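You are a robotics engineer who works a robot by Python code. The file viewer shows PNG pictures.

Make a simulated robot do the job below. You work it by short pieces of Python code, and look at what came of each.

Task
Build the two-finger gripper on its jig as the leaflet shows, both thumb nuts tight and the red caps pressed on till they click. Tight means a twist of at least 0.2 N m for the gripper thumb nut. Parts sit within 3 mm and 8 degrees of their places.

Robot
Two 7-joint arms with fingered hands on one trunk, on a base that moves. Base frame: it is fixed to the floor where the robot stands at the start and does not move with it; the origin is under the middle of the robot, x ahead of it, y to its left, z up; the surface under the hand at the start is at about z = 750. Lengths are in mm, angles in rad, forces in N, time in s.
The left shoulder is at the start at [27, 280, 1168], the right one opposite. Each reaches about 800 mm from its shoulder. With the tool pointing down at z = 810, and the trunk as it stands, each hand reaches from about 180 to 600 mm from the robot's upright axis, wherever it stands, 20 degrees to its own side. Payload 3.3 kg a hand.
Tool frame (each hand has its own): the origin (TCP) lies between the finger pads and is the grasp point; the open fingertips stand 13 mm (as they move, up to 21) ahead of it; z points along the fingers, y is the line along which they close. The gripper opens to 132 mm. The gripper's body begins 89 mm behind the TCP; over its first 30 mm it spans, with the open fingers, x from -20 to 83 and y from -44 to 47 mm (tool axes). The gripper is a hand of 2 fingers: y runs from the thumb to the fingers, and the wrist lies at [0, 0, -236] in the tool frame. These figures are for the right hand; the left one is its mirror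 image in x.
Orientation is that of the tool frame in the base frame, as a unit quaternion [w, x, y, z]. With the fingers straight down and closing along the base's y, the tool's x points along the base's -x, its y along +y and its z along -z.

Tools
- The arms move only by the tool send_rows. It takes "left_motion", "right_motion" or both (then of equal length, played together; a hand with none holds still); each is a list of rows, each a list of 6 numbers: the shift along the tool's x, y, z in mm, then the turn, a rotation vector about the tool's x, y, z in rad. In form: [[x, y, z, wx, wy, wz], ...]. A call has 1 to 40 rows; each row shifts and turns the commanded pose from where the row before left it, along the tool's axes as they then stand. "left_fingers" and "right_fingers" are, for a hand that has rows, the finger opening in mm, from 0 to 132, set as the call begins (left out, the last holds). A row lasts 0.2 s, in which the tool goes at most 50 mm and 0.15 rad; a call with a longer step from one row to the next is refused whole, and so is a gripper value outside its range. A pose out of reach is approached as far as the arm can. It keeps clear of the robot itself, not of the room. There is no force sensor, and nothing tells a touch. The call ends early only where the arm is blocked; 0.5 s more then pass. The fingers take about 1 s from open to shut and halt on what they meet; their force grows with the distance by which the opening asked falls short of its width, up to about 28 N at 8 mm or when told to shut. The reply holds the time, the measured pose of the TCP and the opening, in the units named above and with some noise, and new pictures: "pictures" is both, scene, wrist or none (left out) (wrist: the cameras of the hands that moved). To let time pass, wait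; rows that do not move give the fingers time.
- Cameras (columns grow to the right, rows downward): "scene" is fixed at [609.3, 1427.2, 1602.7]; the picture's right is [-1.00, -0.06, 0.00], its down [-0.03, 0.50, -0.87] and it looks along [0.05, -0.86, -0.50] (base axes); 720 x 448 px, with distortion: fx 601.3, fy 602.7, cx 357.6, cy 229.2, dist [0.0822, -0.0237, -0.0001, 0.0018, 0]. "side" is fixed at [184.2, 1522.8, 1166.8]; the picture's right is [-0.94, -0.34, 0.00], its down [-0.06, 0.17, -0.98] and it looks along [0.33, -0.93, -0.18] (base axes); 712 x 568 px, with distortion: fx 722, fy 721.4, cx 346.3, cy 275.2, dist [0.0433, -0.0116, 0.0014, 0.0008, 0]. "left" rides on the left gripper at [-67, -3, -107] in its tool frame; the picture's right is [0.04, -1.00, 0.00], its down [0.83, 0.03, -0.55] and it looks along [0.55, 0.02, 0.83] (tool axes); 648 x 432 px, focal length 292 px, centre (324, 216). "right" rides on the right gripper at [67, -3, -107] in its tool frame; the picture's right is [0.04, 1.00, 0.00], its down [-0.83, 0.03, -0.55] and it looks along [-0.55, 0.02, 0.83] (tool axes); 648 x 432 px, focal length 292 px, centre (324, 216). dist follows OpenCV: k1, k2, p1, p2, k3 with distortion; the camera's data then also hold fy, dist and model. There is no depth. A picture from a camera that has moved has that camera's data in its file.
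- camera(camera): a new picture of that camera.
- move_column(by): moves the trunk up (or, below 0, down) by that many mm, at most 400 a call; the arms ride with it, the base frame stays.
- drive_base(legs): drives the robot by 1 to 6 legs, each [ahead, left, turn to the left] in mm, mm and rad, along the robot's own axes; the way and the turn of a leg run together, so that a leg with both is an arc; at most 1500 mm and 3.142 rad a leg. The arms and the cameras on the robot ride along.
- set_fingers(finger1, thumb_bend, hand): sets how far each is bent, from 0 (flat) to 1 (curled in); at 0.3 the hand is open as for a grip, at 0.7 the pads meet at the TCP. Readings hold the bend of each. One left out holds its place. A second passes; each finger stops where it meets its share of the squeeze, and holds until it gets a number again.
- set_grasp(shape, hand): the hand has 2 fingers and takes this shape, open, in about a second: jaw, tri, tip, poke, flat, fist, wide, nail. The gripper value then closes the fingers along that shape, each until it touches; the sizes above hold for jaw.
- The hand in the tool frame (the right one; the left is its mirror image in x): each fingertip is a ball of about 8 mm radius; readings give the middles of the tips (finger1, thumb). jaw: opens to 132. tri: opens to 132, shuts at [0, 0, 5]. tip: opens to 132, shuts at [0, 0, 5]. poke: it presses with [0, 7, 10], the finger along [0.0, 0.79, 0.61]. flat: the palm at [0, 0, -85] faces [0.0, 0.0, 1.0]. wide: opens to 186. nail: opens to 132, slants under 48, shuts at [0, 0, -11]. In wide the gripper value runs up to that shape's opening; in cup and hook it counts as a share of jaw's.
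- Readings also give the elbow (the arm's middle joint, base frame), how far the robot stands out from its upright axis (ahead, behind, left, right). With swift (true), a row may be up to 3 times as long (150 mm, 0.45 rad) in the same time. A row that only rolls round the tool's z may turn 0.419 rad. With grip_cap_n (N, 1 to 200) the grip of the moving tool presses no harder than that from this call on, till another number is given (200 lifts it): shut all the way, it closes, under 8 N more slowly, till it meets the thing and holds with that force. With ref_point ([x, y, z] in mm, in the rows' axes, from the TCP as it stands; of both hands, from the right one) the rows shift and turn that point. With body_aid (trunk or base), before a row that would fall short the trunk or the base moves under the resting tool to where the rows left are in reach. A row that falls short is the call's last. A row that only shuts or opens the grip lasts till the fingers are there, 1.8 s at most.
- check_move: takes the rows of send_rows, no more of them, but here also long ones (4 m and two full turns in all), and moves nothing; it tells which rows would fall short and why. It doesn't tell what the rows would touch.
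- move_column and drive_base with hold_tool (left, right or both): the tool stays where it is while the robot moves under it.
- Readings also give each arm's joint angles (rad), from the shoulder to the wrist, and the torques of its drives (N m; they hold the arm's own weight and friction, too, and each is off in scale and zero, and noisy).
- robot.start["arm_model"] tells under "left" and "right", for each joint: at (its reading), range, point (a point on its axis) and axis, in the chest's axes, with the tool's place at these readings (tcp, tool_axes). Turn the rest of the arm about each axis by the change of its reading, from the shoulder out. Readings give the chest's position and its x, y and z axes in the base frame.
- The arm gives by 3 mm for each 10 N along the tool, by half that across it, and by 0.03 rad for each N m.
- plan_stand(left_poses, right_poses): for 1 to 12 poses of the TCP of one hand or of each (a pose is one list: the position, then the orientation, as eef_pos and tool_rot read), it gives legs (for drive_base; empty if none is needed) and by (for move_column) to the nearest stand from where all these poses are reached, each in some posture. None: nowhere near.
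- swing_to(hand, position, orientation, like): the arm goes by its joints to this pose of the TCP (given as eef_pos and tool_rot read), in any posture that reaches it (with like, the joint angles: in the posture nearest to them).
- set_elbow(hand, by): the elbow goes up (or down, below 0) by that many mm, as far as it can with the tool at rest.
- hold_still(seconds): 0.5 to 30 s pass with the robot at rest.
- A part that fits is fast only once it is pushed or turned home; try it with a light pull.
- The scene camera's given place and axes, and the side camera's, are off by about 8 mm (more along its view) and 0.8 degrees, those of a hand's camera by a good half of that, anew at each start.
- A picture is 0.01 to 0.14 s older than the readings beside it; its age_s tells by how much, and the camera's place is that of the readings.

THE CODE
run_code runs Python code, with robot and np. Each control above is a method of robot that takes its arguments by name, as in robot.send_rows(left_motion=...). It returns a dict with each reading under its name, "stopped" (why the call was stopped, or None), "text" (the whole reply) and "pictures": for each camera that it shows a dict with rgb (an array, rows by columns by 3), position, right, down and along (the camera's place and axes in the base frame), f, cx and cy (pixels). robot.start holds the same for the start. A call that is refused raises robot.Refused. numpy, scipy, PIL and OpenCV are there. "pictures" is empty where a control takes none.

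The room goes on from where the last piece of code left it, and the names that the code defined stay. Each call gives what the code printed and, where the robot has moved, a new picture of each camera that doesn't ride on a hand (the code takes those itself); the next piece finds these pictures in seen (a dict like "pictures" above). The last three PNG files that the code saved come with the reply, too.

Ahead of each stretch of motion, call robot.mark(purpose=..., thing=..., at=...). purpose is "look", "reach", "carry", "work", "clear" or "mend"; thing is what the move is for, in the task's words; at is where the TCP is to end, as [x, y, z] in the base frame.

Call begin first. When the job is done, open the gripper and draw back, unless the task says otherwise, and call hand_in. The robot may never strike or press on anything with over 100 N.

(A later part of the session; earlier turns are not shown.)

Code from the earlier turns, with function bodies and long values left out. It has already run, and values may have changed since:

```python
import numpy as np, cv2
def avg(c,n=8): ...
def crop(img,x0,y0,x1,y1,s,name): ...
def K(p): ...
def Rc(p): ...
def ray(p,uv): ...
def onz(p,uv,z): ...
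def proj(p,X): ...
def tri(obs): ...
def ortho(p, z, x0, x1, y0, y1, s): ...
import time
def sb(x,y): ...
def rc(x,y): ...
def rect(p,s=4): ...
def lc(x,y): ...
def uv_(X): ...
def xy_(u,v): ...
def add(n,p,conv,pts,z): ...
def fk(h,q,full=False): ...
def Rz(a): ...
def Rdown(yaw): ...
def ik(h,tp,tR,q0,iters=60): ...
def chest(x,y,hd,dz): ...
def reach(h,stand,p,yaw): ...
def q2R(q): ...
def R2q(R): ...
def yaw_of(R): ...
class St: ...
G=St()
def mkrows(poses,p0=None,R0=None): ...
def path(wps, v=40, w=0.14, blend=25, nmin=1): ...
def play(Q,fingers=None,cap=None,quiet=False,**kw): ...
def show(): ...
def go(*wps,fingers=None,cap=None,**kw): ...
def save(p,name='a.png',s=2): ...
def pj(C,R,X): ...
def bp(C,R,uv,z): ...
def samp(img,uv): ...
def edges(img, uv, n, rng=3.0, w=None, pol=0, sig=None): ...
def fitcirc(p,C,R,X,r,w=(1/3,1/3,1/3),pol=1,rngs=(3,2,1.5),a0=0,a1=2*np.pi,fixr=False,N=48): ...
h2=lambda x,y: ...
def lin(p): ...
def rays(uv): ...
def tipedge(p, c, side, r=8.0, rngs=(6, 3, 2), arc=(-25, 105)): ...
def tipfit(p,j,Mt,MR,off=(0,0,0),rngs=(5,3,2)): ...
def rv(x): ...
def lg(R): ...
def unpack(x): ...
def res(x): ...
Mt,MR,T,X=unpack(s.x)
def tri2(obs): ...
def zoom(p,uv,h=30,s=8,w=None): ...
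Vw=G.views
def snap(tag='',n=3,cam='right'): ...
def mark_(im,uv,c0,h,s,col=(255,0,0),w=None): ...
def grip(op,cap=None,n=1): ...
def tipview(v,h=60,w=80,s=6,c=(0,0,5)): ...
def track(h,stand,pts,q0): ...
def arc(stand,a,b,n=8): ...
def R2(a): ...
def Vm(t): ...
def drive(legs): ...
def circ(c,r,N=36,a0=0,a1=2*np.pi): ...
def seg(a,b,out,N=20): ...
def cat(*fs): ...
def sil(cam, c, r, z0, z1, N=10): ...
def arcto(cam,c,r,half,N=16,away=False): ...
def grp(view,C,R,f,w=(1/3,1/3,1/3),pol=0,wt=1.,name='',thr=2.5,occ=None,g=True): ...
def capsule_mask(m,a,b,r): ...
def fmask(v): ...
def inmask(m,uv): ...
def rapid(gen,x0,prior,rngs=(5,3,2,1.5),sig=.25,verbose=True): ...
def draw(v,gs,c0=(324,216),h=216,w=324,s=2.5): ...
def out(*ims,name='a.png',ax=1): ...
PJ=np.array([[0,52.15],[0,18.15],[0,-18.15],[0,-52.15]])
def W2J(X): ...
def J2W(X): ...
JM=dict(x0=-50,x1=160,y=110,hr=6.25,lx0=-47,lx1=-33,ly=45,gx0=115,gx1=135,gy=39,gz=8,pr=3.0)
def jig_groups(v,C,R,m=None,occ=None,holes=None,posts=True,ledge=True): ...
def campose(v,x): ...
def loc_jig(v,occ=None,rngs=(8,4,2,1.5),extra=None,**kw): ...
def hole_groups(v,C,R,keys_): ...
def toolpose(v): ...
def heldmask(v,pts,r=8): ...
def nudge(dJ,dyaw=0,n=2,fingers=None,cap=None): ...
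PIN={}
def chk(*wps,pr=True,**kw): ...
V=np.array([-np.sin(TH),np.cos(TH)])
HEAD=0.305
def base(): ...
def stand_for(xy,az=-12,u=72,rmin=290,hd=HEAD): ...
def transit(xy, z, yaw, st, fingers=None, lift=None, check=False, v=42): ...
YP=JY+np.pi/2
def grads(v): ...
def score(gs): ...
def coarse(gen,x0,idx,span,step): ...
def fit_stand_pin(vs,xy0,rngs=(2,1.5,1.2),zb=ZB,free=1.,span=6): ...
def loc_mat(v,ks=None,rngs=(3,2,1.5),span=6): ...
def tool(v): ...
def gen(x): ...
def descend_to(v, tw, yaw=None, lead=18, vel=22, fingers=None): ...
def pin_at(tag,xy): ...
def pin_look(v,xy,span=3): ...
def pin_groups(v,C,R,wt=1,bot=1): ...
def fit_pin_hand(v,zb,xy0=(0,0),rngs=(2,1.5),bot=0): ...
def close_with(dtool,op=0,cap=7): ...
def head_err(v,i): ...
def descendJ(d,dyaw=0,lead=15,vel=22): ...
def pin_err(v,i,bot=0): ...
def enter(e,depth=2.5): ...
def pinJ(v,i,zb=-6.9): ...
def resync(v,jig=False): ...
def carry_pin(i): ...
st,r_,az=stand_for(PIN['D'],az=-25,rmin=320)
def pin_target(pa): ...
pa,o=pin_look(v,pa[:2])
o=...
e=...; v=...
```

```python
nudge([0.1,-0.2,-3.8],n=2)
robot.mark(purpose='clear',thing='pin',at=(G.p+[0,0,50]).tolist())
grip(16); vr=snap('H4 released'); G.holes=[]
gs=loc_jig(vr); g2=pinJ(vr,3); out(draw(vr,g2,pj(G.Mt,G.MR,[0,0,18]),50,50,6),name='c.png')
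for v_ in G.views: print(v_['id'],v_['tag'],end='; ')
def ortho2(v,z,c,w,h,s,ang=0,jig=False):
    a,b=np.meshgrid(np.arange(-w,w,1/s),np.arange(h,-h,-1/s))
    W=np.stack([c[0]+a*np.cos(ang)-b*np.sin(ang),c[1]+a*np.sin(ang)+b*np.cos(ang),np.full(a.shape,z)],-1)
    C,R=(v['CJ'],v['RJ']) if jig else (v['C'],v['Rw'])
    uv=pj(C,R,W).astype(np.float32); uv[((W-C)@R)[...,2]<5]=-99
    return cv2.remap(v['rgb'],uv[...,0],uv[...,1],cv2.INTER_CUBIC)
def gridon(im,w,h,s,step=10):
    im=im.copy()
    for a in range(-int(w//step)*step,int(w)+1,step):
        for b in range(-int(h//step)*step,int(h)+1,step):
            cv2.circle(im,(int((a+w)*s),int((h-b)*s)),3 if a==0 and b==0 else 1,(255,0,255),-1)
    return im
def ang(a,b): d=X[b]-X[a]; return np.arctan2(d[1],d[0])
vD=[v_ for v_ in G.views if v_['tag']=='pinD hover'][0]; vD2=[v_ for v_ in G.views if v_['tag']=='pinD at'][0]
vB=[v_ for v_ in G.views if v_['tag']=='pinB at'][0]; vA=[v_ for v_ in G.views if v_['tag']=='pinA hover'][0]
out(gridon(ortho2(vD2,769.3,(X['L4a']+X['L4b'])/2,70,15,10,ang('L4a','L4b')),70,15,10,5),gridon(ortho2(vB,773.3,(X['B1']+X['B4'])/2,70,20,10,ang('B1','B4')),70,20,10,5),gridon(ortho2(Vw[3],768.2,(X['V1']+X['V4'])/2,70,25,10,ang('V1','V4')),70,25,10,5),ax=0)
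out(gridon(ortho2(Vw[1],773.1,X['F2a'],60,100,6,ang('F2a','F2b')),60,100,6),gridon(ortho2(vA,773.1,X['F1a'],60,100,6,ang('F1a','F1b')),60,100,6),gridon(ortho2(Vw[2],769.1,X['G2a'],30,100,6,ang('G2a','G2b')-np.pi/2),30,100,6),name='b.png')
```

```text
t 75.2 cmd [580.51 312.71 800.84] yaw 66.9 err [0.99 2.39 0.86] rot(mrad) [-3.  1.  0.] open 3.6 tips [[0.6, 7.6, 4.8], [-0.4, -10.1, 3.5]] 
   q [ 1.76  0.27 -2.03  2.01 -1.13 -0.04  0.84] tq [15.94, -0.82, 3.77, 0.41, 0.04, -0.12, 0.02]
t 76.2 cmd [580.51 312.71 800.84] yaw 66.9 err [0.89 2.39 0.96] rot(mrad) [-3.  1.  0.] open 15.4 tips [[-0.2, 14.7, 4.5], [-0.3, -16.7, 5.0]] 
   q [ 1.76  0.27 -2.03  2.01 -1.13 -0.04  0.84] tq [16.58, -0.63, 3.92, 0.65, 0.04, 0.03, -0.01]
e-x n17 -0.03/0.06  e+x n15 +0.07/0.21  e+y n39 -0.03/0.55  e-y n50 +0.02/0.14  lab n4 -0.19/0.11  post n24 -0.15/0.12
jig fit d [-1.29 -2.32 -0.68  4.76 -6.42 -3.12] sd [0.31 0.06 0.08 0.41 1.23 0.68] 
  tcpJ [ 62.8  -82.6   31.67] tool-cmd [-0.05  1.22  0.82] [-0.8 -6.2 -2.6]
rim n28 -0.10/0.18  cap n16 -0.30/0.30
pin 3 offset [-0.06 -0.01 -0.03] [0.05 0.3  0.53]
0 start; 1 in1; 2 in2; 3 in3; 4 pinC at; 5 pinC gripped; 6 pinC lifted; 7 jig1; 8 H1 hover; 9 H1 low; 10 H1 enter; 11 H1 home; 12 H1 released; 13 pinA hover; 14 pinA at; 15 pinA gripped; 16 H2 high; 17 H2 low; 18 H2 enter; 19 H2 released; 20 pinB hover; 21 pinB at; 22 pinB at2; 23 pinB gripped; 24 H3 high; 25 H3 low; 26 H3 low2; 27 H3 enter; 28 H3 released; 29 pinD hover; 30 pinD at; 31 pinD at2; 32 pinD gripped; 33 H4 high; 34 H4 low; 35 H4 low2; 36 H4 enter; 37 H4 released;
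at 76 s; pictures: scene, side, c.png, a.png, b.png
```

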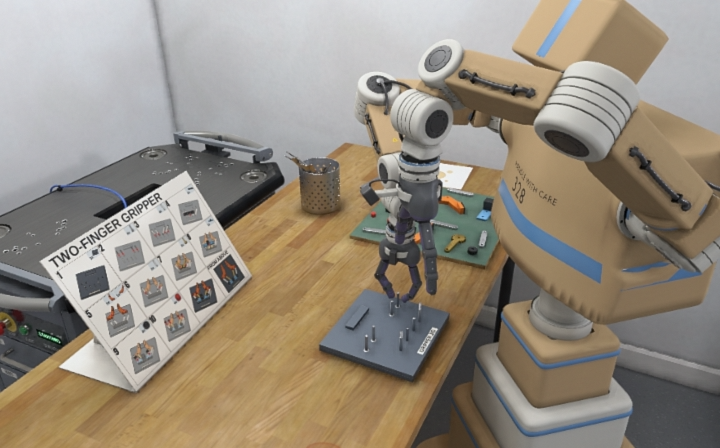

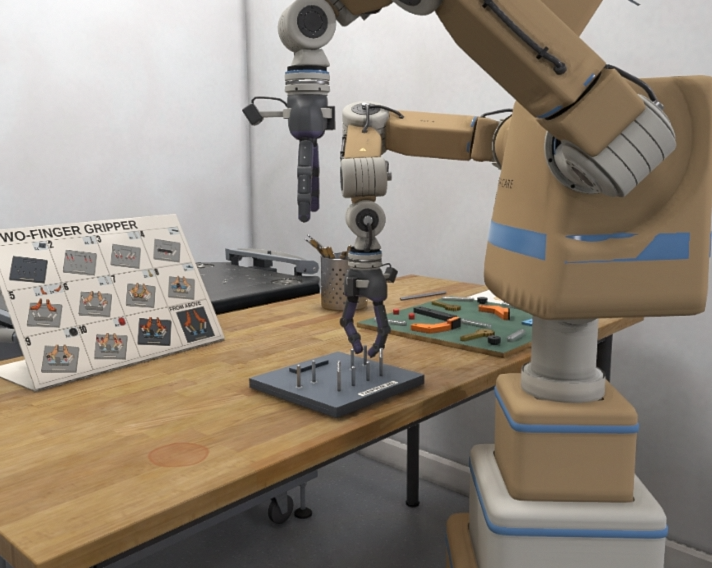

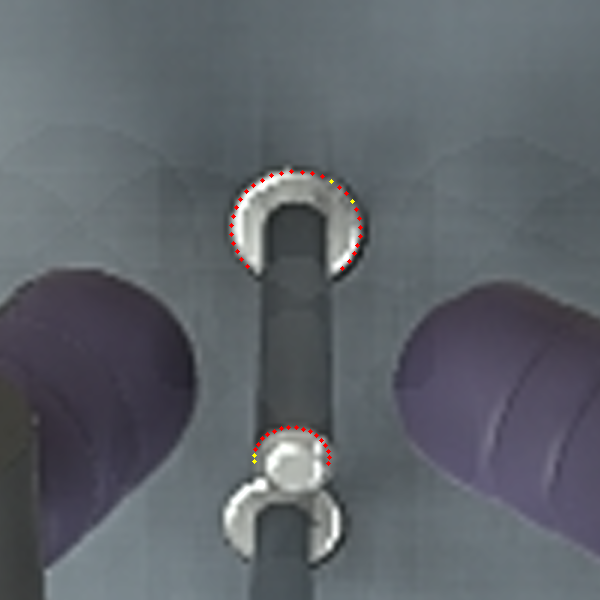

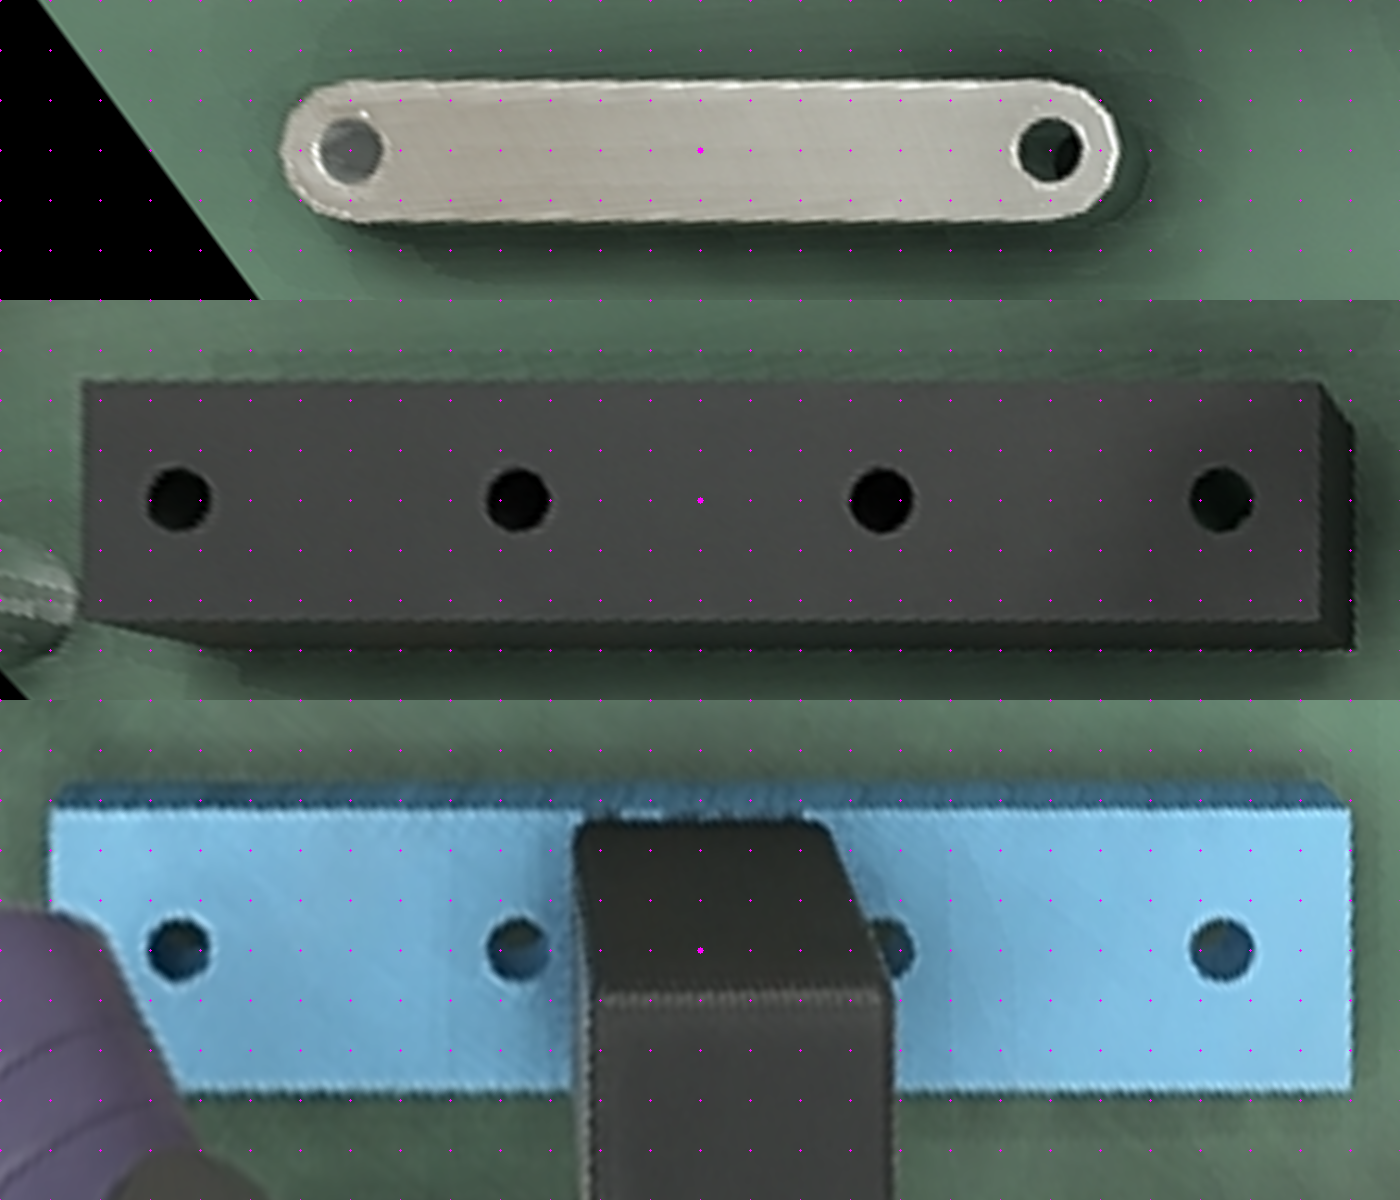

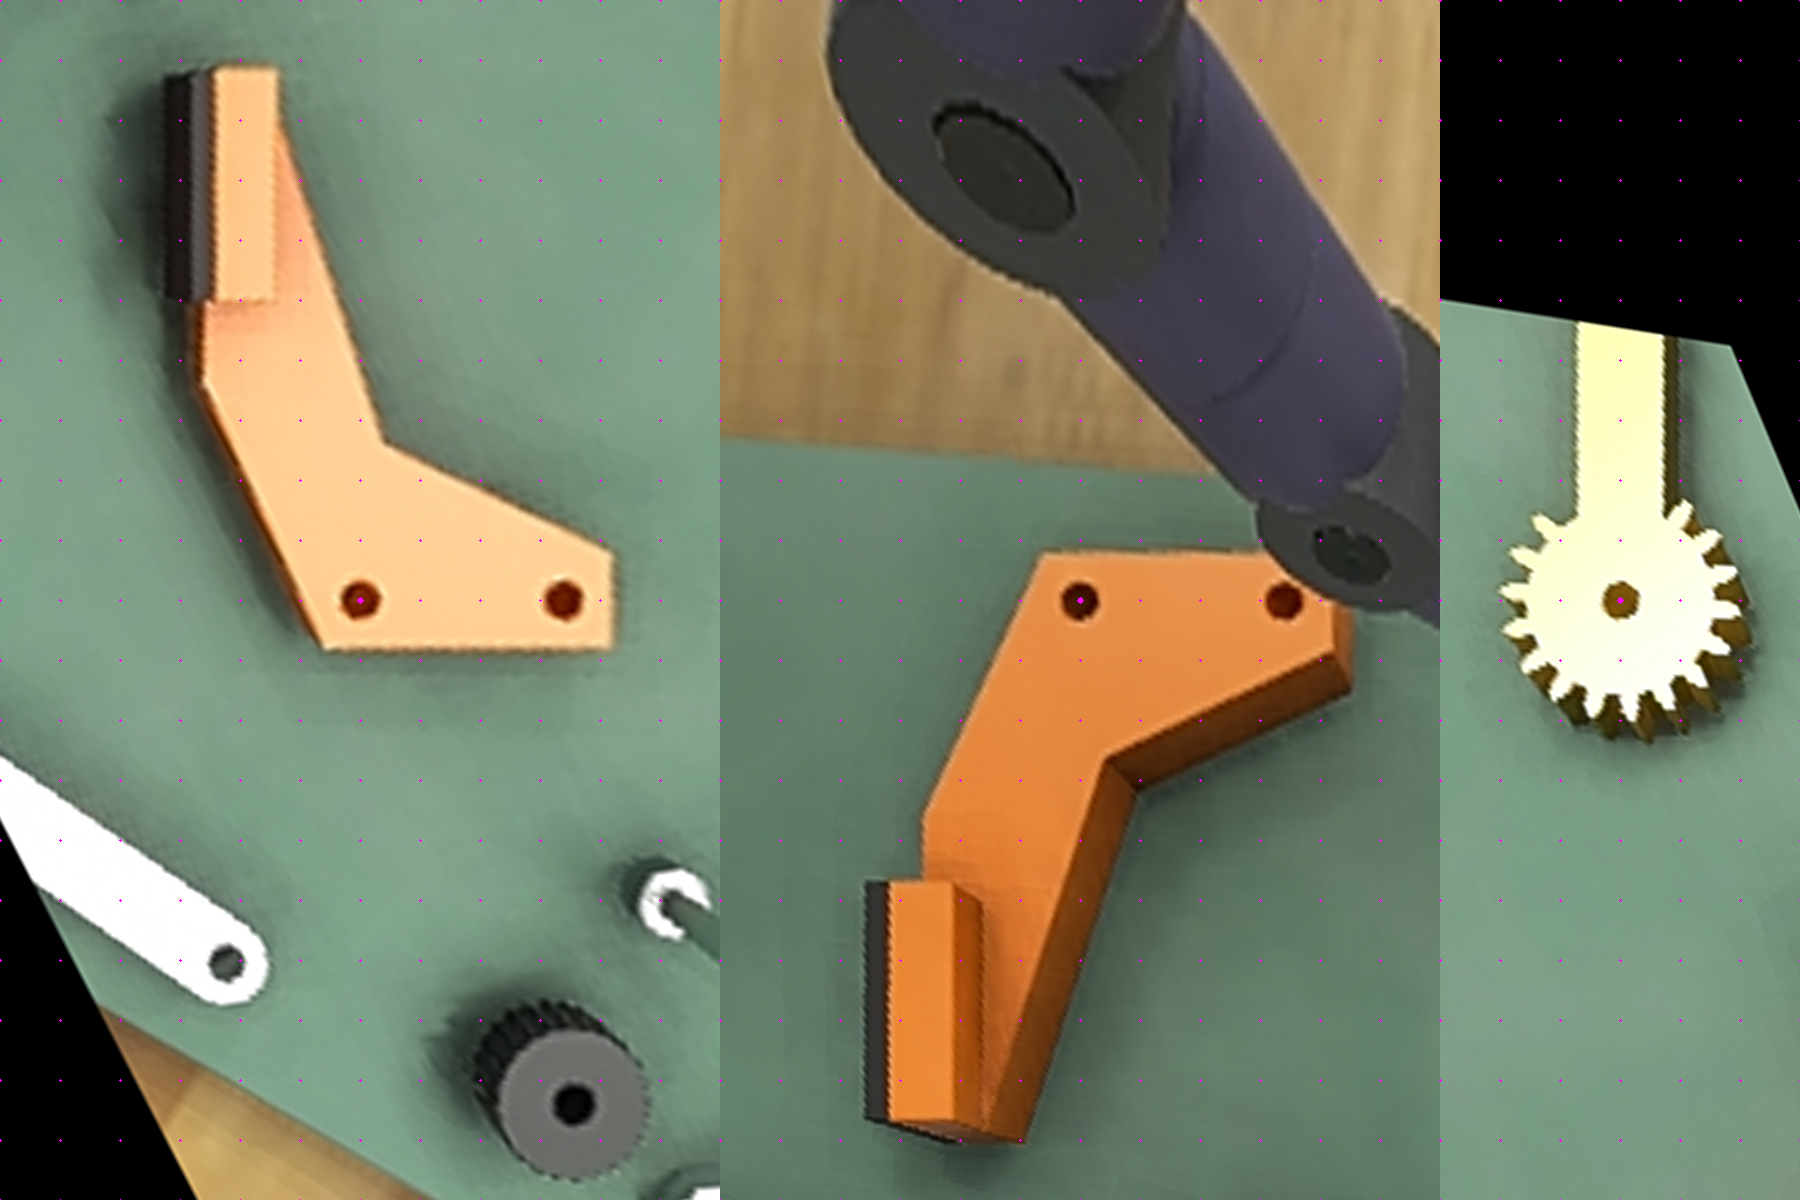

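```python
def frame2(a,b,mid=True):
    A,B=X[a],X[b]; return ((A+B)/2 if mid else A.copy()),Rz(ang(a,b))
def camin(v,o,Ro,jig=False):
    C,R=(v['CJ'],v['RJ']) if jig else (v['C'],v['Rw']); return Ro.T@(C-o),Ro.T@R
def boxgroups(v,C,R,hx,hy,t,wtop,ptop,wbot,pbot,nm):
    gs=[]
    for a,b,o in [((-hx+2,hy),(hx-2,hy),(0,1)),((-hx+2,-hy),(hx-2,-hy),(0,-1)),((hx,-hy+2),(hx,hy-2),(1,0)),((-hx,-hy+2),(-hx,hy-2),(-1,0))]:
        vis=(C[:2]-a)@np.array(o)>25; N=30 if o[0]==0 else 8
        gs.append(grp(v,C,R,seg((*a,0),(*b,0),(*o,0),N),None,0,name=nm+'top',g=False))
        gs.append(grp(v,C,R,seg((*a,-t),(*b,-t),(*o,0),N),None,0,name=nm+'bot',thr=3 if vis else 1e9,g=False))
    return gs
ob_,Rb_=frame2('B1','B4')
def gen(x):
    return sum([boxgroups(v_,*camin(v_,ob_,Rb_),x[0],x[1],x[2],0,0,0,0,'bar') for v_ in (Vw[2],Vw[3],Vw[21],Vw[29],Vw[30])],[])
x,sd,gs=rapid(gen,[61.8,12,11],lambda x:(x-[61.8,12,11])/3,(2.5,1.5)); print('bar',x,sd,ob_)
oc_,Rc_=frame2('V1','V4')
def gen(x):
    return sum([boxgroups(v_,*camin(v_,oc_,Rc_),x[0],x[1],x[2],0,0,0,0,'cov') for v_ in (Vw[3],Vw[4],Vw[29],Vw[30])],[])
x,sd,gs=rapid(gen,[65,14,6],lambda x:(x-[65,14,6])/3,(2.5,1.5)); print('cov',x,sd,oc_)
# post tips
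vs=[Vw[7],Vw[16],Vw[17],Vw[24],Vw[25],Vw[8]]
for k,nm,z0_,r0 in (((1,2),'inner',33,2.9),((0,3),'outer',50,2.0)):
    ims=[]
    for v_ in vs:
        for i in k:
            u=pj(v_['CJ'],v_['RJ'],np.r_[PJ[i],z0_])
            if 10<u[0]<638 and 10<u[1]<420 and not inmask(fmask(v_),u[None])[0]:
                im=zoom(v_,u,14,10); 
                for zz in (z0_-2,z0_,z0_+2): mark_(im,pj(v_['CJ'],v_['RJ'],np.r_[PJ[i],zz]),u,14,10)
                ims.append(im)
    out(*ims[:6],name='a.png' if nm=='inner' else 'b.png')
```

```text
bartop n325 -0.01/0.20  barbot n147 +0.01/0.17
bar [61.95 12.06 11.9 ] [0.02 0.01 0.03] [ 555.27 -124.89  773.38]
covtop n188 +0.06/0.26  covbot n106 -0.32/0.49
cov [65.04 14.    6.45] [0.02 0.02 0.04] [ 312.   -167.05  768.18]
at 76 s; pictures: a.png, b.png
```

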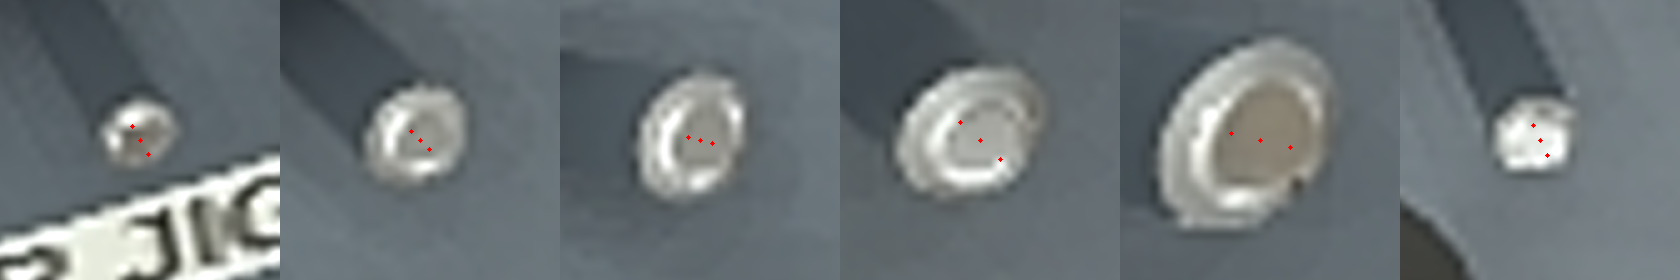

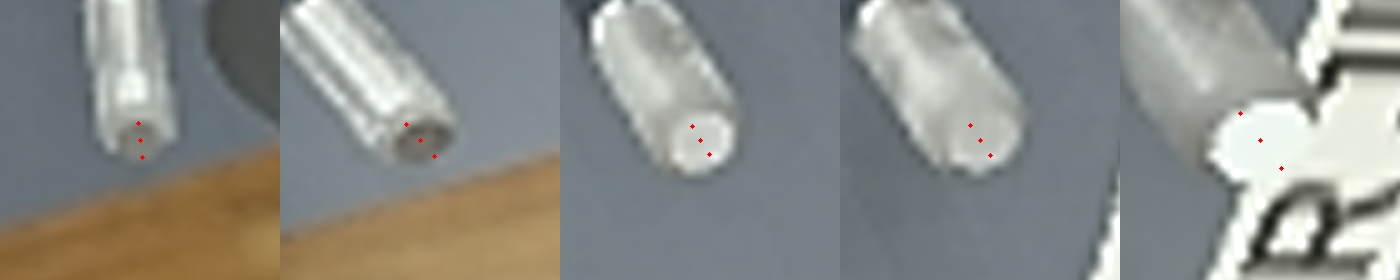

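```python
def ledge_groups(v,C,R,m,occ=None):
    a,b,y,z=m['gx0'],m['gx1'],m['gy'],m['gz']; gs=[]
    for p0,p1,o,N in [((a,-y+2),(a,y-2),(-1,0),20),((b,-y+2),(b,y-2),(1,0),20),((a+2,y),(b-2,y),(0,1),7),((a+2,-y),(b-2,-y),(0,-1),7)]:
        gs.append(grp(v,C,R,seg((*p0,z),(*p1,z),(*o,0),N),(1/3,1/3,1/3),-1,.6,'ledge',occ=occ,thr=4))
    return gs
def label_groups(v,C,R,m,occ=None):
    a,b,y=m['lx0'],m['lx1'],m['ly']
    return [grp(v,C,R,cat(seg((b,-y+1,0),(b,y-1,0),(1,0,0),20),seg((a+1,y,0),(b-1,y,0),(0,1,0),6),seg((a+1,-y,0),(b-1,-y,0),(0,-1,0),6)),(1,0,0),-1,.5,'lab',occ=occ,thr=15)]
ks=['gx0','gx1','gy','gz','lx1','ly']; x0=np.array([JM[k] for k in ks],float); x0[3]=8
vs=[Vw[i] for i in (7,8,16,17,24,25,33,34)]
def gen(x):
    m=dict(JM); m.update(zip(ks,x)); return sum([ledge_groups(v_,v_['CJ'],v_['RJ'],m)+label_groups(v_,v_['CJ'],v_['RJ'],m) for v_ in vs],[])
x,sd,gs=rapid(gen,x0,lambda x:(x-x0)/3,(4,2.5,1.5)); print(x,sd); JM.update(zip(ks,x))
G.pinz=[0,0,0,0]; G.postz=[0,0,0,0]
def jig_groups(v,C,R,m=None,occ=None,holes=None,posts=True,ledge=True,heads=()):
    m=m or JM; gs=[]; x0,x1,y=m['x0'],m['x1'],m['y']; B=(0,0,1)
    for nm,a,b,o in [('e-x',(x0,-y+3,0),(x0,y-3,0),(-1,0,0)),('e+x',(x1,-y+3,0),(x1,y-3,0),(1,0,0)),('e+y',(x0+3,y,0),(x1-3,y,0),(0,1,0)),('e-y',(x0+3,-y,0),(x1-3,-y,0),(0,-1,0))]:
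        gs.append(grp(v,C,R,seg(a,b,o,60),B,-1,.7,nm,occ=occ))
    gs+=label_groups(v,C,R,m,occ)
    if ledge: gs+=ledge_groups(v,C,R,m,occ)
    if posts:
        f=[sil(C,q,m['pr'],z+2,29,8) for q,z in zip(PJ,G.postz) if z<15]
        if f: gs.append(grp(v,C,R,cat(*f),B,1,.6,'post',occ=occ))
    return gs
ZM=761.4
# flat parts: origin on the top face; holes, outline
def polyf(pts,z=0,step=3.,skip=()):
    pts=np.array(pts,float); A=.5*np.sum(pts[:,0]*np.roll(pts[:,1],-1)-pts[:,1]*np.roll(pts[:,0],-1)); fs=[]
    for i,(a,b) in enumerate(zip(pts,np.roll(pts,-1,0))):
        if i in skip: continue
        d=b-a; L=np.linalg.norm(d); d/=L; o=np.sign(A)*np.array([d[1],-d[0]])
        fs.append(seg((*(a+1.5*d),z),(*(b-1.5*d),z),(*o,0),max(3,int(L/step))))
    return cat(*fs)
def stadium(L,r):
    a=np.linspace(-np.pi/2,np.pi/2,9); return np.r_[np.c_[L+r*np.cos(a),r*np.sin(a)],np.c_[-L-r*np.cos(a),-r*np.sin(a)]]
GREY=(1/3,1/3,1/3)
MOD={'link':dict(t=8,holes=[(-35,0),(35,0)],hw=GREY,ow=GREY,opol=-1,poly=stadium(35,7),
   out=cat(seg((-34,7,0),(34,7,0),(0,1,0),24),seg((-34,-7,0),(34,-7,0),(0,-1,0),24),circ((35,0,0),6.95,14,-1.45,1.45),circ((-35,0,0),6.95,14,np.pi-1.45,np.pi+1.45)))}
def part_groups(v,C,R,m,occ=None,nm='',holes=None,ow=.6,hpol=1):
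    gs=[grp(v,C,R,circ((*m['holes'][i],0),3.25,28),m['hw'],hpol,1.,nm+'h%d'%i,occ=occ,thr=m.get('thr',2.5)) for i in (range(len(m['holes'])) if holes is None else holes)]
    gs.append(grp(v,C,R,m['out'],m['ow'],m['opol'],ow,nm+'out',occ=occ,thr=m.get('thr',2.5),g=m.get('g',True)))
    return gs
def partmask(m,C,R,grow=2,mask=None,extra=True):
    mask=np.zeros((432,648),np.uint8) if mask is None else mask; tmp=np.zeros_like(mask)
    for poly,z0_,z1_ in [(m['poly'],0,-m['t'])]+(m.get('blocks',[]) if extra else []):
        poly=np.array(poly,float)
        for z in np.linspace(z0_,z1_,7):
            P_=np.c_[poly,np.full(len(poly),z)]
            if (((P_-C)@R)[:,2]>10).all(): cv2.fillPoly(tmp,[pj(C,R,P_).round().astype(np.int32)],1)
    if grow: tmp=cv2.dilate(tmp,np.ones((2*grow+1,2*grow+1),np.uint8))
    mask|=tmp; return mask
def fit_flat_mat(v,m,o0,a0,span=2,occ=None):
    def gen(x):
        o=np.r_[x[:2],o0[2]]; Ro=Rz(x[2]/100); return part_groups(v,*camin(v,o,Ro),m,occ=occ)
    x1=np.array([o0[0],o0[1],a0*100])
    if span: x1=coarse(gen,x1,(0,1),(span,span),(.7,.7))
    x,sd,gs=rapid(gen,x1,lambda x:(x-x1)/3,(3,2,1.5)); return np.r_[x[:2],o0[2]],x[2]/100,gs
for n,vi in (('L4',30),('L5',30),('L3',4),('L1',13)):
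    o_,R_=frame2(n+'a',n+'b'); r_=fit_flat_mat(Vw[vi],MOD['link'],o_,ang(n+'a',n+'b')); print(n,o_,r_[0],np.degrees([ang(n+'a',n+'b'),r_[1]]))
```

```text
ledge n224 -0.03/0.29  lab n140 +0.00/0.22
[115.44 134.38  39.52   7.61 -33.13  45.04] [0.03 0.04 0.04 0.07 0.04 0.06]
h0 n28 -0.01/0.22  h1 n28 +0.02/0.11  out n76 -0.20/0.22
L4 [ 383.98 -276.84  769.28] [ 383.96 -276.85  769.28] [-25.66 -25.63]
h0 n28 +0.05/0.15  h1 n28 -0.01/0.17  out n76 -0.15/0.17
L5 [ 539.04 -318.24  769.28] [ 539.13 -318.25  769.28] [8.08 8.05]
h1 n28 +0.13/0.21  out n51 -0.17/0.08
L3 [449.51 -70.   769.28] [449.51 -69.95 769.28] [-24.88 -24.9 ]
h0 n28 +0.04/0.09  out n53 -0.15/0.13
L1 [635.27 -25.55 769.28] [635.63 -25.8  769.28] [-12.34 -12.66]
at 76 s; pictures: none, as the robot has not moved
```

```python
def near_yaw(a,ref,period=np.pi): return a+period*np.round((ref-a)/period)
def goto_part(o,yaw,thing,op,az=-15,rmin=310,z=845,u=72,zat=775,hd=HEAD):
    st,r_,az_=stand_for(o,az=az,rmin=rmin,u=u,hd=hd); print('stand',st,'r %.0f az %.0f'%(r_,az_),uv_(st[:2]))
    robot.mark(purpose='reach',thing=thing,at=[o[0],o[1],zat])
    return transit(o,z,yaw,st,fingers=op,lift=848)
def mat_keys(): return [k for k in X if k[:2] not in G.gone and k[0] not in G.gone and k[0]!='N' and k not in('V2','V3')]
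def look_flat(v,m,o,a,span=2,ms=6,occ=None,ks=None):
    gm=loc_mat(v,ks or mat_keys(),span=ms); o,a,gs=fit_flat_mat(v,m,o,a,span,occ); tp,tR=tool(v)
    print('part',o,'ang %.2f'%np.degrees(a),'in tool',tR.T@(o-tp),'dyaw %.2f'%np.degrees(near_yaw(a,yaw_of(tR))-yaw_of(tR)),'tcp',tp)
    out(draw(v,gs+gm,s=2)); return o,a
G.p=J2W(vr['tJ'])
o,_=frame2('L1a','L1b'); a=ang('L1a','L1b')
r=goto_part(o,near_yaw(a,np.pi),'link',26)
v=snap('L1 hover'); o,a=look_flat(v,MOD['link'],o,a)
```

```text
stand [172.35 218.16   0.3 ] r 353 az -15 [ 72.   268.54]
base [176.3 214.7   0.3] None
t 82.1 cmd [638.49 -30.39 845.  ] yaw 167.5 err [-0.89  6.49 -0.7 ] rot(mrad) [-5.  7.  2.] open 25.5 tips [[0.7, 21.3, 5.5], [0.0, -21.1, 5.2]] 
   q [ 2.01  0.85 -2.22  1.89 -1.18  0.14 -1.65] tq [15.22, -2.64, 4.37, -0.81, -0.02, -0.09, -0.07]
B3 n24 -0.06/0.25  B4 n24 -0.13/0.12  F1a n24 -0.09/0.52  F1b n24 -0.04/0.49  F2a n24 -0.33/0.44  F2b n24 -0.15/0.46  G1a n24 -0.33/0.27  G1b n24 -0.15/0.22  G2a n24 -0.31/0.39  L1a n24 -0.08/0.37  L1b n24 +0.20/0.16  L2a n24 -0.44/0.31  L2b n24 -0.16/0.53  L3a n24 -0.24/0.45  L3b n5 -0.14/0.05  L4a n24 -0.42/0.39  L4b n24 -0.15/0.27
mat fit d [ 0.59  1.63 -0.91  1.91  1.8   0.72] sd [0.05 0.07 0.09 0.21 0.28 0.17] 
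  tool-cmd [-0.46  8.2  -1.01] [-3.   7.   2.5]
h0 n28 -0.08/0.18  h1 n28 +0.11/0.15  out n76 -0.18/0.18
part [635.44 -25.47 769.28] ang -12.56 in tool [-1.37  3.43 74.74] dyaw -0.20 tcp [638.04 -22.19 843.99]
at 82 s; pictures: scene, side, a.png
```

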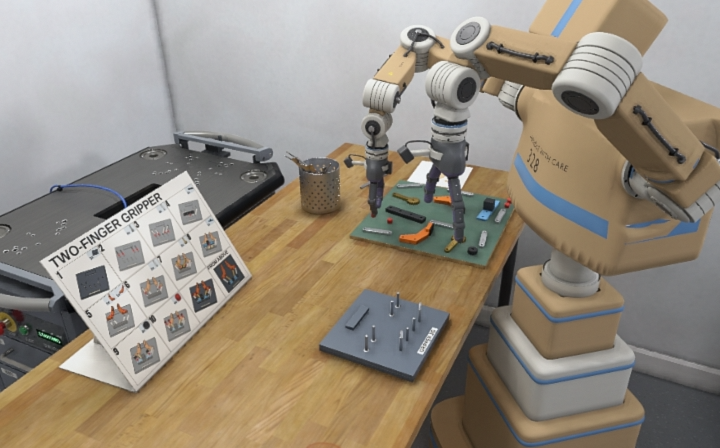

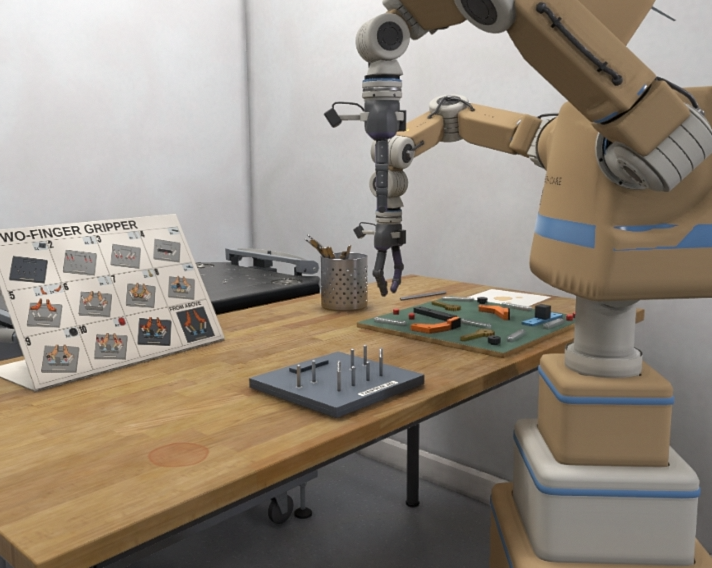

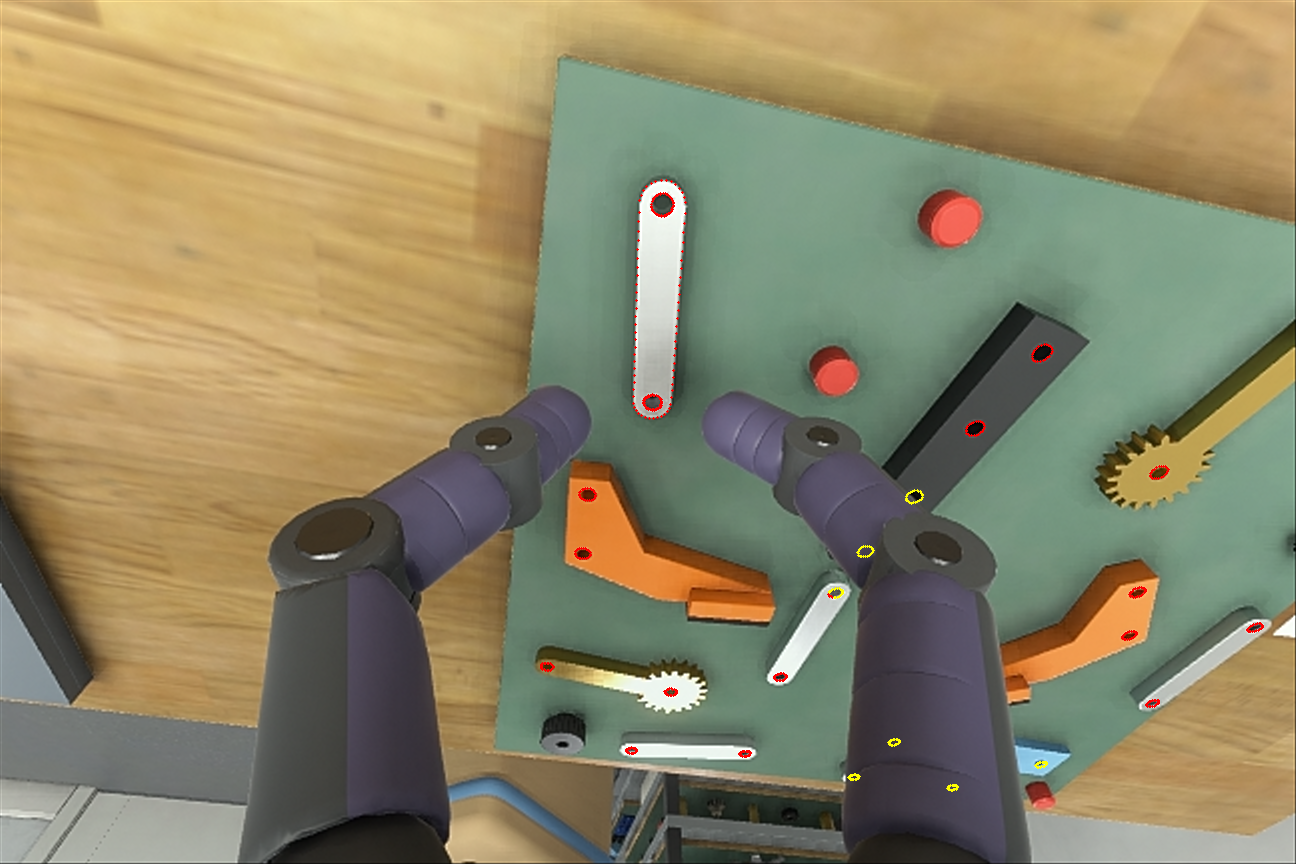

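```python
def down_to(v,xy,z,yaw,lead=15,vel=25,fingers=None):
    resync(v); t=np.r_[xy[:2],z]; return go((*(t+[0,0,lead]),yaw),(*t,yaw),v=vel,blend=10,fingers=fingers)
down_to(v,o,777.5,near_yaw(a,G.yaw)); v=snap('L1 at'); o,a=look_flat(v,MOD['link'],o,a,ms=3)
```

```text
t 83.3 cmd [635.44 -25.47 777.5 ] yaw 167.4 err [ 0.76 -4.63  5.2 ] rot(mrad) [-10.  -1.   3.] open 27.4 tips [[-0.4, 19.1, 4.3], [0.0, -21.1, 5.2]] 
   q [ 1.79  0.85 -2.21  1.8  -1.07  0.01 -1.71] tq [10.98, -2.31, 3.68, 0.31, 1.03, -0.06, -0.04]
B3 n24 -0.24/0.42  B4 n24 -0.10/0.30  F1a n24 -0.07/0.24  F1b n24 -0.11/0.27  F2a n24 -0.26/0.37  F2b n24 -0.41/0.67  G1a n24 -0.40/0.20  G1b n24 -0.18/0.11  G2a n14 -0.38/0.51  L1a n1 -1.29/0.00  L3a n24 -0.11/0.65  L4a n22 -0.05/0.55
mat fit d [ 0.22  2.54 -0.7   1.49  1.8  -1.28] sd [0.05 0.09 0.06 0.21 0.26 0.27] 
  tool-cmd [ 0.83 -1.71  5.09] [-7.4  1.1  1.3]
out n6 -0.00/0.35
part [637.09 -23.39 769.28] ang -13.63 in tool [-0.03 -3.99 13.28] dyaw -1.14 tcp [636.27 -27.18 782.59]
at 83 s; pictures: scene, side, a.png
```

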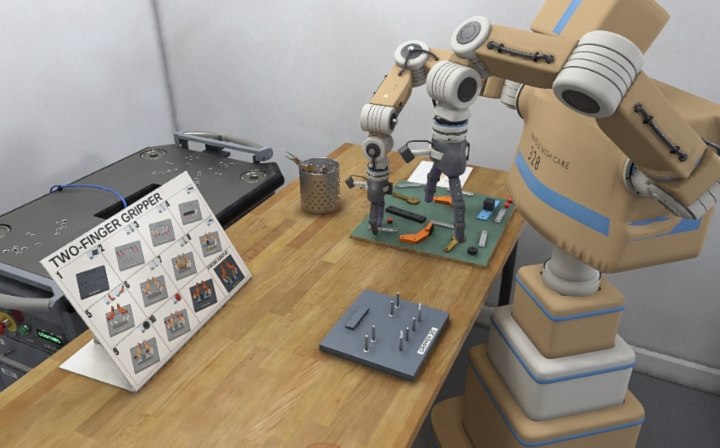

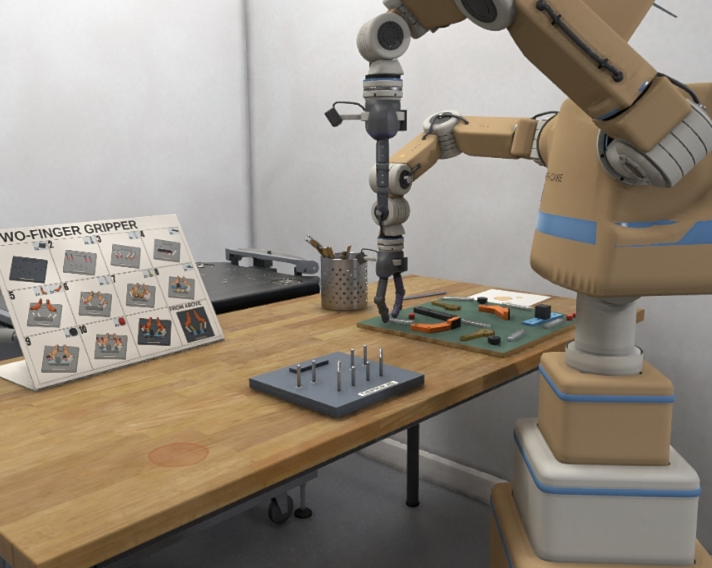

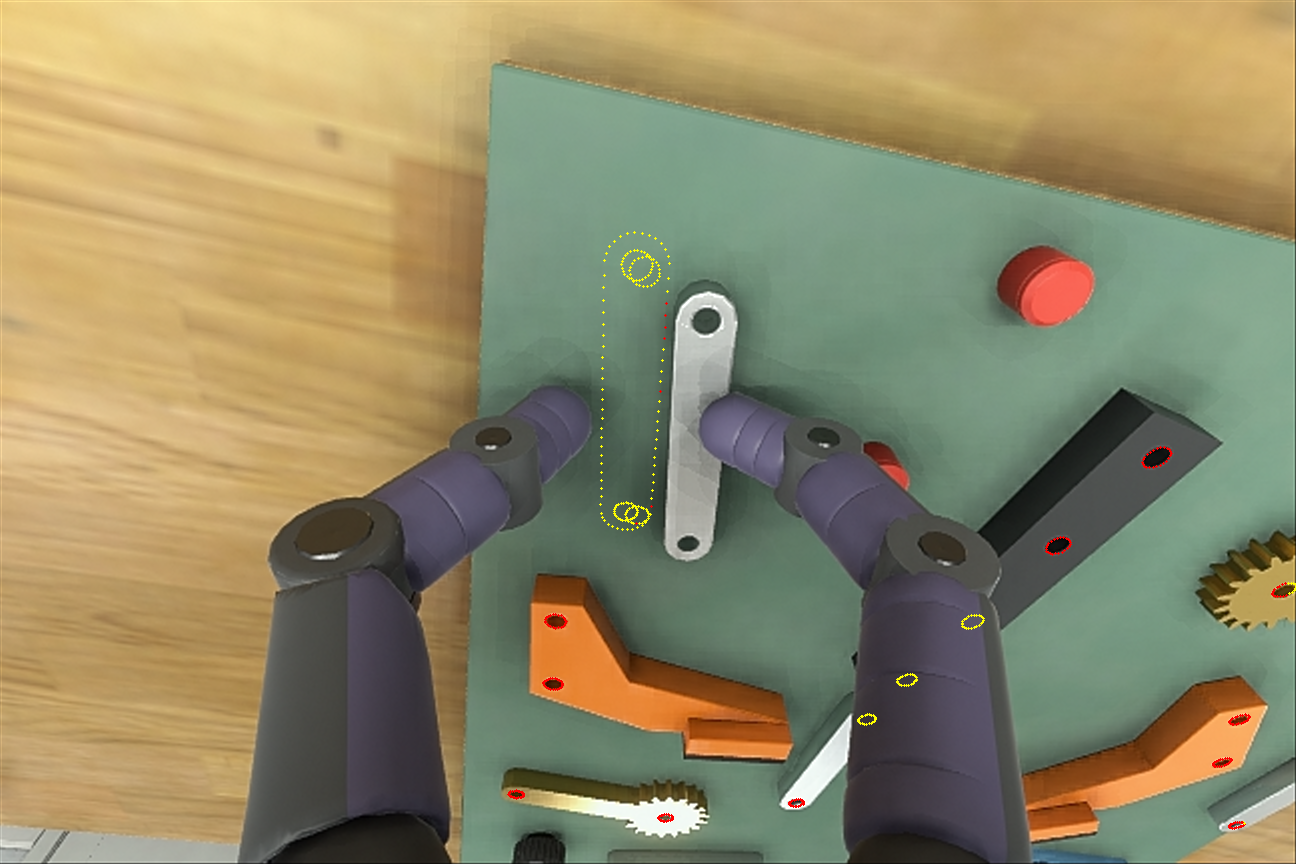

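```python
vbad=v
hn=bp(v['C'],v['Rw'],h2(706,320),769.28); hf=bp(v['C'],v['Rw'],h2(688,543),769.28); print(hn,hf,np.linalg.norm(hn-hf))
o=(hn+hf)/2; a=np.arctan2(*(hn-hf)[1::-1]); print(o,np.degrees(a))
robot.mark(purpose='mend',thing='link',at=[o[0],o[1],796])
go((*G.p[:2],794,G.yaw),(o[0],o[1],797,G.yaw),v=14,blend=5)
G.gone.add('L1')
v=snap('L1 again'); o,a=look_flat(v,MOD['link'],o,a,span=3,ms=4)
```

```text
[656.07 -44.56 769.28] [587.69 -30.55 769.28] 69.79586393598915
[621.88 -37.55 769.28] -11.581741253023717
t 84.4 cmd [621.88 -37.55 797.  ] yaw 167.4 err [ 1.52 -0.55  1.5 ] rot(mrad) [-4. -2.  3.] open 25.1 tips [[0.5, 20.8, 6.4], [0.0, -21.1, 5.2]] 
   q [ 1.84  0.92 -2.2   1.91 -1.11 -0.01 -1.69] tq [14.89, -2.2, 4.56, 0.6, -0.01, 0.04, 0.05]
B3 n20 +0.05/0.68  B4 n24 -0.05/0.78  F1a n24 -0.05/0.22  F1b n24 -0.02/0.27  F2a n24 -0.28/0.43  F2b n24 -0.19/0.35  G1a n24 -0.39/0.24  G1b n24 -0.05/0.16  G2a n24 -0.05/0.29  L2a n24 -0.10/0.30  L2b n24 -0.18/0.21  L3a n24 -0.14/0.39  L3b n13 +0.05/0.54  L4a n24 -0.25/0.44
mat fit d [-0.13 -0.14 -1.08  3.62  1.96  0.29] sd [0.05 0.08 0.06 0.19 0.23 0.23] 
  tool-cmd [ 1.09 -0.61  0.63] [-0.4  0.6  2.6]
h0 n7 +0.18/0.56  h1 n16 -0.22/0.76  out n13 -1.02/0.59
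part [619.26 -37.15 769.28] ang -12.63 in tool [-3.83 -0.21 28.35] dyaw -0.21 tcp [622.97 -38.17 797.63]
at 84 s; pictures: scene, side, a.png
```

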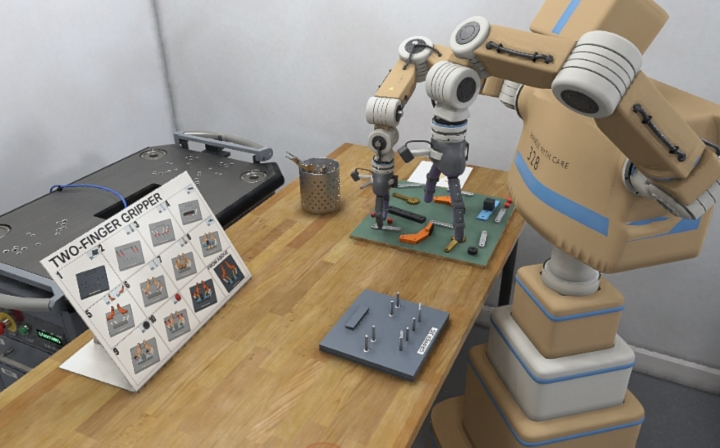

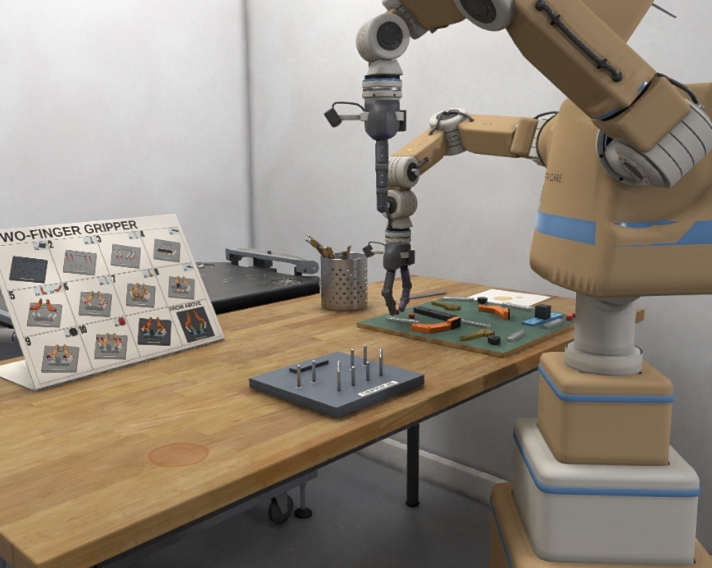

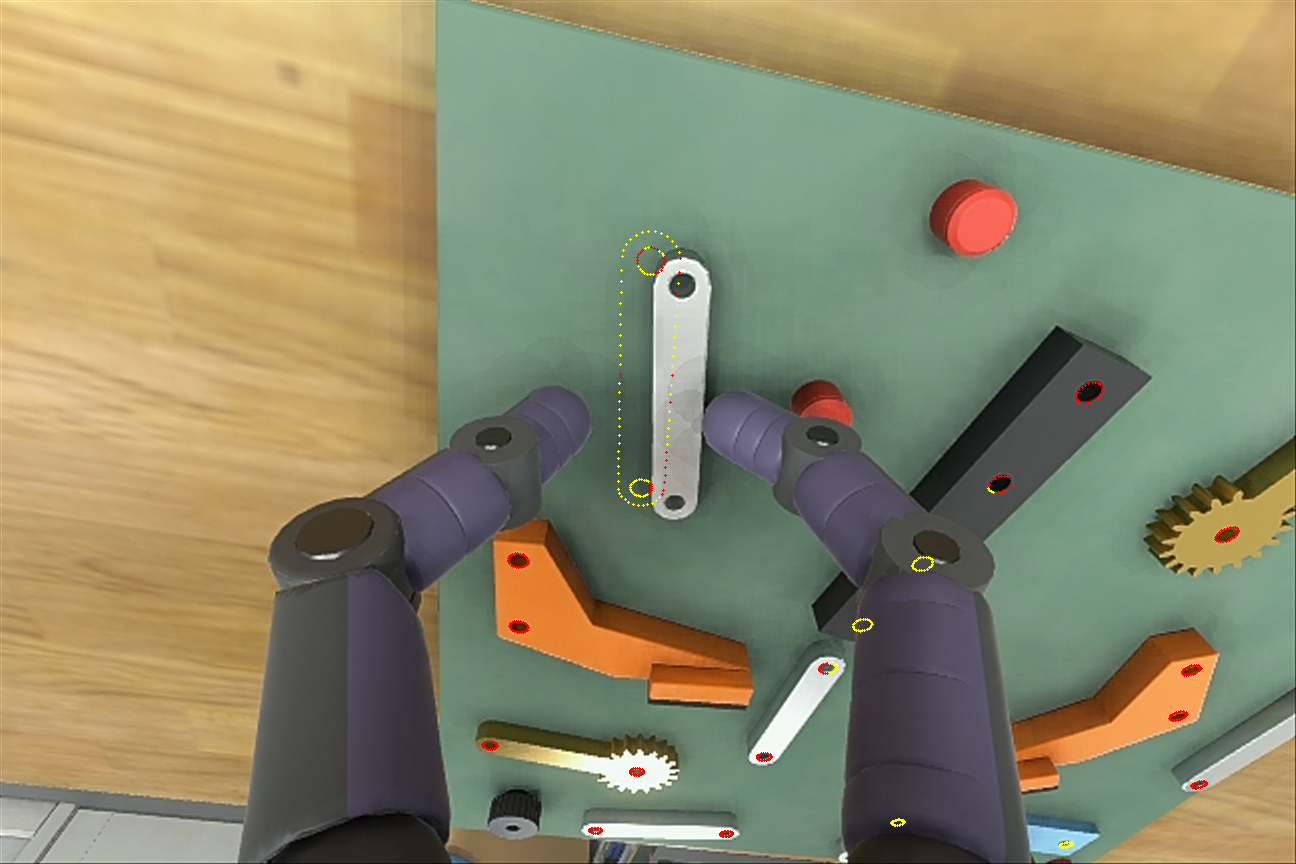

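```python
o,a=look_flat(v,MOD['link'],np.r_[(bp(v['C'],v['Rw'],h2(682,285),769.28)+bp(v['C'],v['Rw'],h2(674,502),769.28))/2],a,span=2,ms=2)
time.sleep(2)
v2=snap('L1 again2'); o2,a2=look_flat(v2,MOD['link'],o,a,span=4,ms=4); print(o2-o)
```

```text
B3 n20 +0.06/0.69  B4 n24 -0.05/0.79  F1a n24 -0.05/0.22  F1b n24 -0.02/0.27  F2a n24 -0.28/0.43  F2b n24 -0.18/0.35  G1a n24 -0.40/0.24  G1b n24 -0.05/0.16  G2a n24 -0.06/0.28  L2a n24 -0.09/0.30  L2b n24 -0.18/0.21  L3a n24 -0.14/0.39  L3b n13 +0.04/0.54  L4a n24 -0.23/0.42
mat fit d [ 0.   -0.   -0.01  0.01  0.03  0.  ] sd [0.05 0.08 0.06 0.19 0.22 0.23] 
  tool-cmd [ 1.09 -0.61  0.63] [-0.3  0.6  2.6]
h0 n28 -0.10/0.14  h1 n28 +0.09/0.12  out n69 -0.16/0.19
part [611.67 -44.93 769.28] ang -10.42 in tool [-9.56  9.02 28.36] dyaw 1.99 tcp [622.97 -38.17 797.63]
B3 n20 +0.04/0.68  B4 n24 -0.04/0.78  F1a n24 -0.05/0.22  F1b n24 -0.02/0.27  F2a n24 -0.28/0.44  F2b n24 -0.19/0.36  G1a n24 -0.40/0.26  G1b n24 -0.05/0.16  G2a n24 -0.05/0.29  L2a n24 -0.10/0.31  L2b n24 -0.18/0.22  L3a n24 -0.14/0.39  L3b n13 +0.05/0.53  L4a n23 -0.18/0.38
mat fit d [-0.13 -0.16 -1.08  3.64  1.98  0.25] sd [0.05 0.08 0.06 0.19 0.23 0.23] 
  tool-cmd [ 1.09 -0.62  0.63] [-0.3  0.6  2.5]
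h0 n28 -0.10/0.13  h1 n28 +0.09/0.12  out n69 -0.16/0.22
part [611.67 -44.94 769.28] ang -10.43 in tool [-9.57  9.02 28.36] dyaw 1.99 tcp [622.97 -38.17 797.63]
[-0. -0.  0.]
at 84 s; pictures: a.png
```

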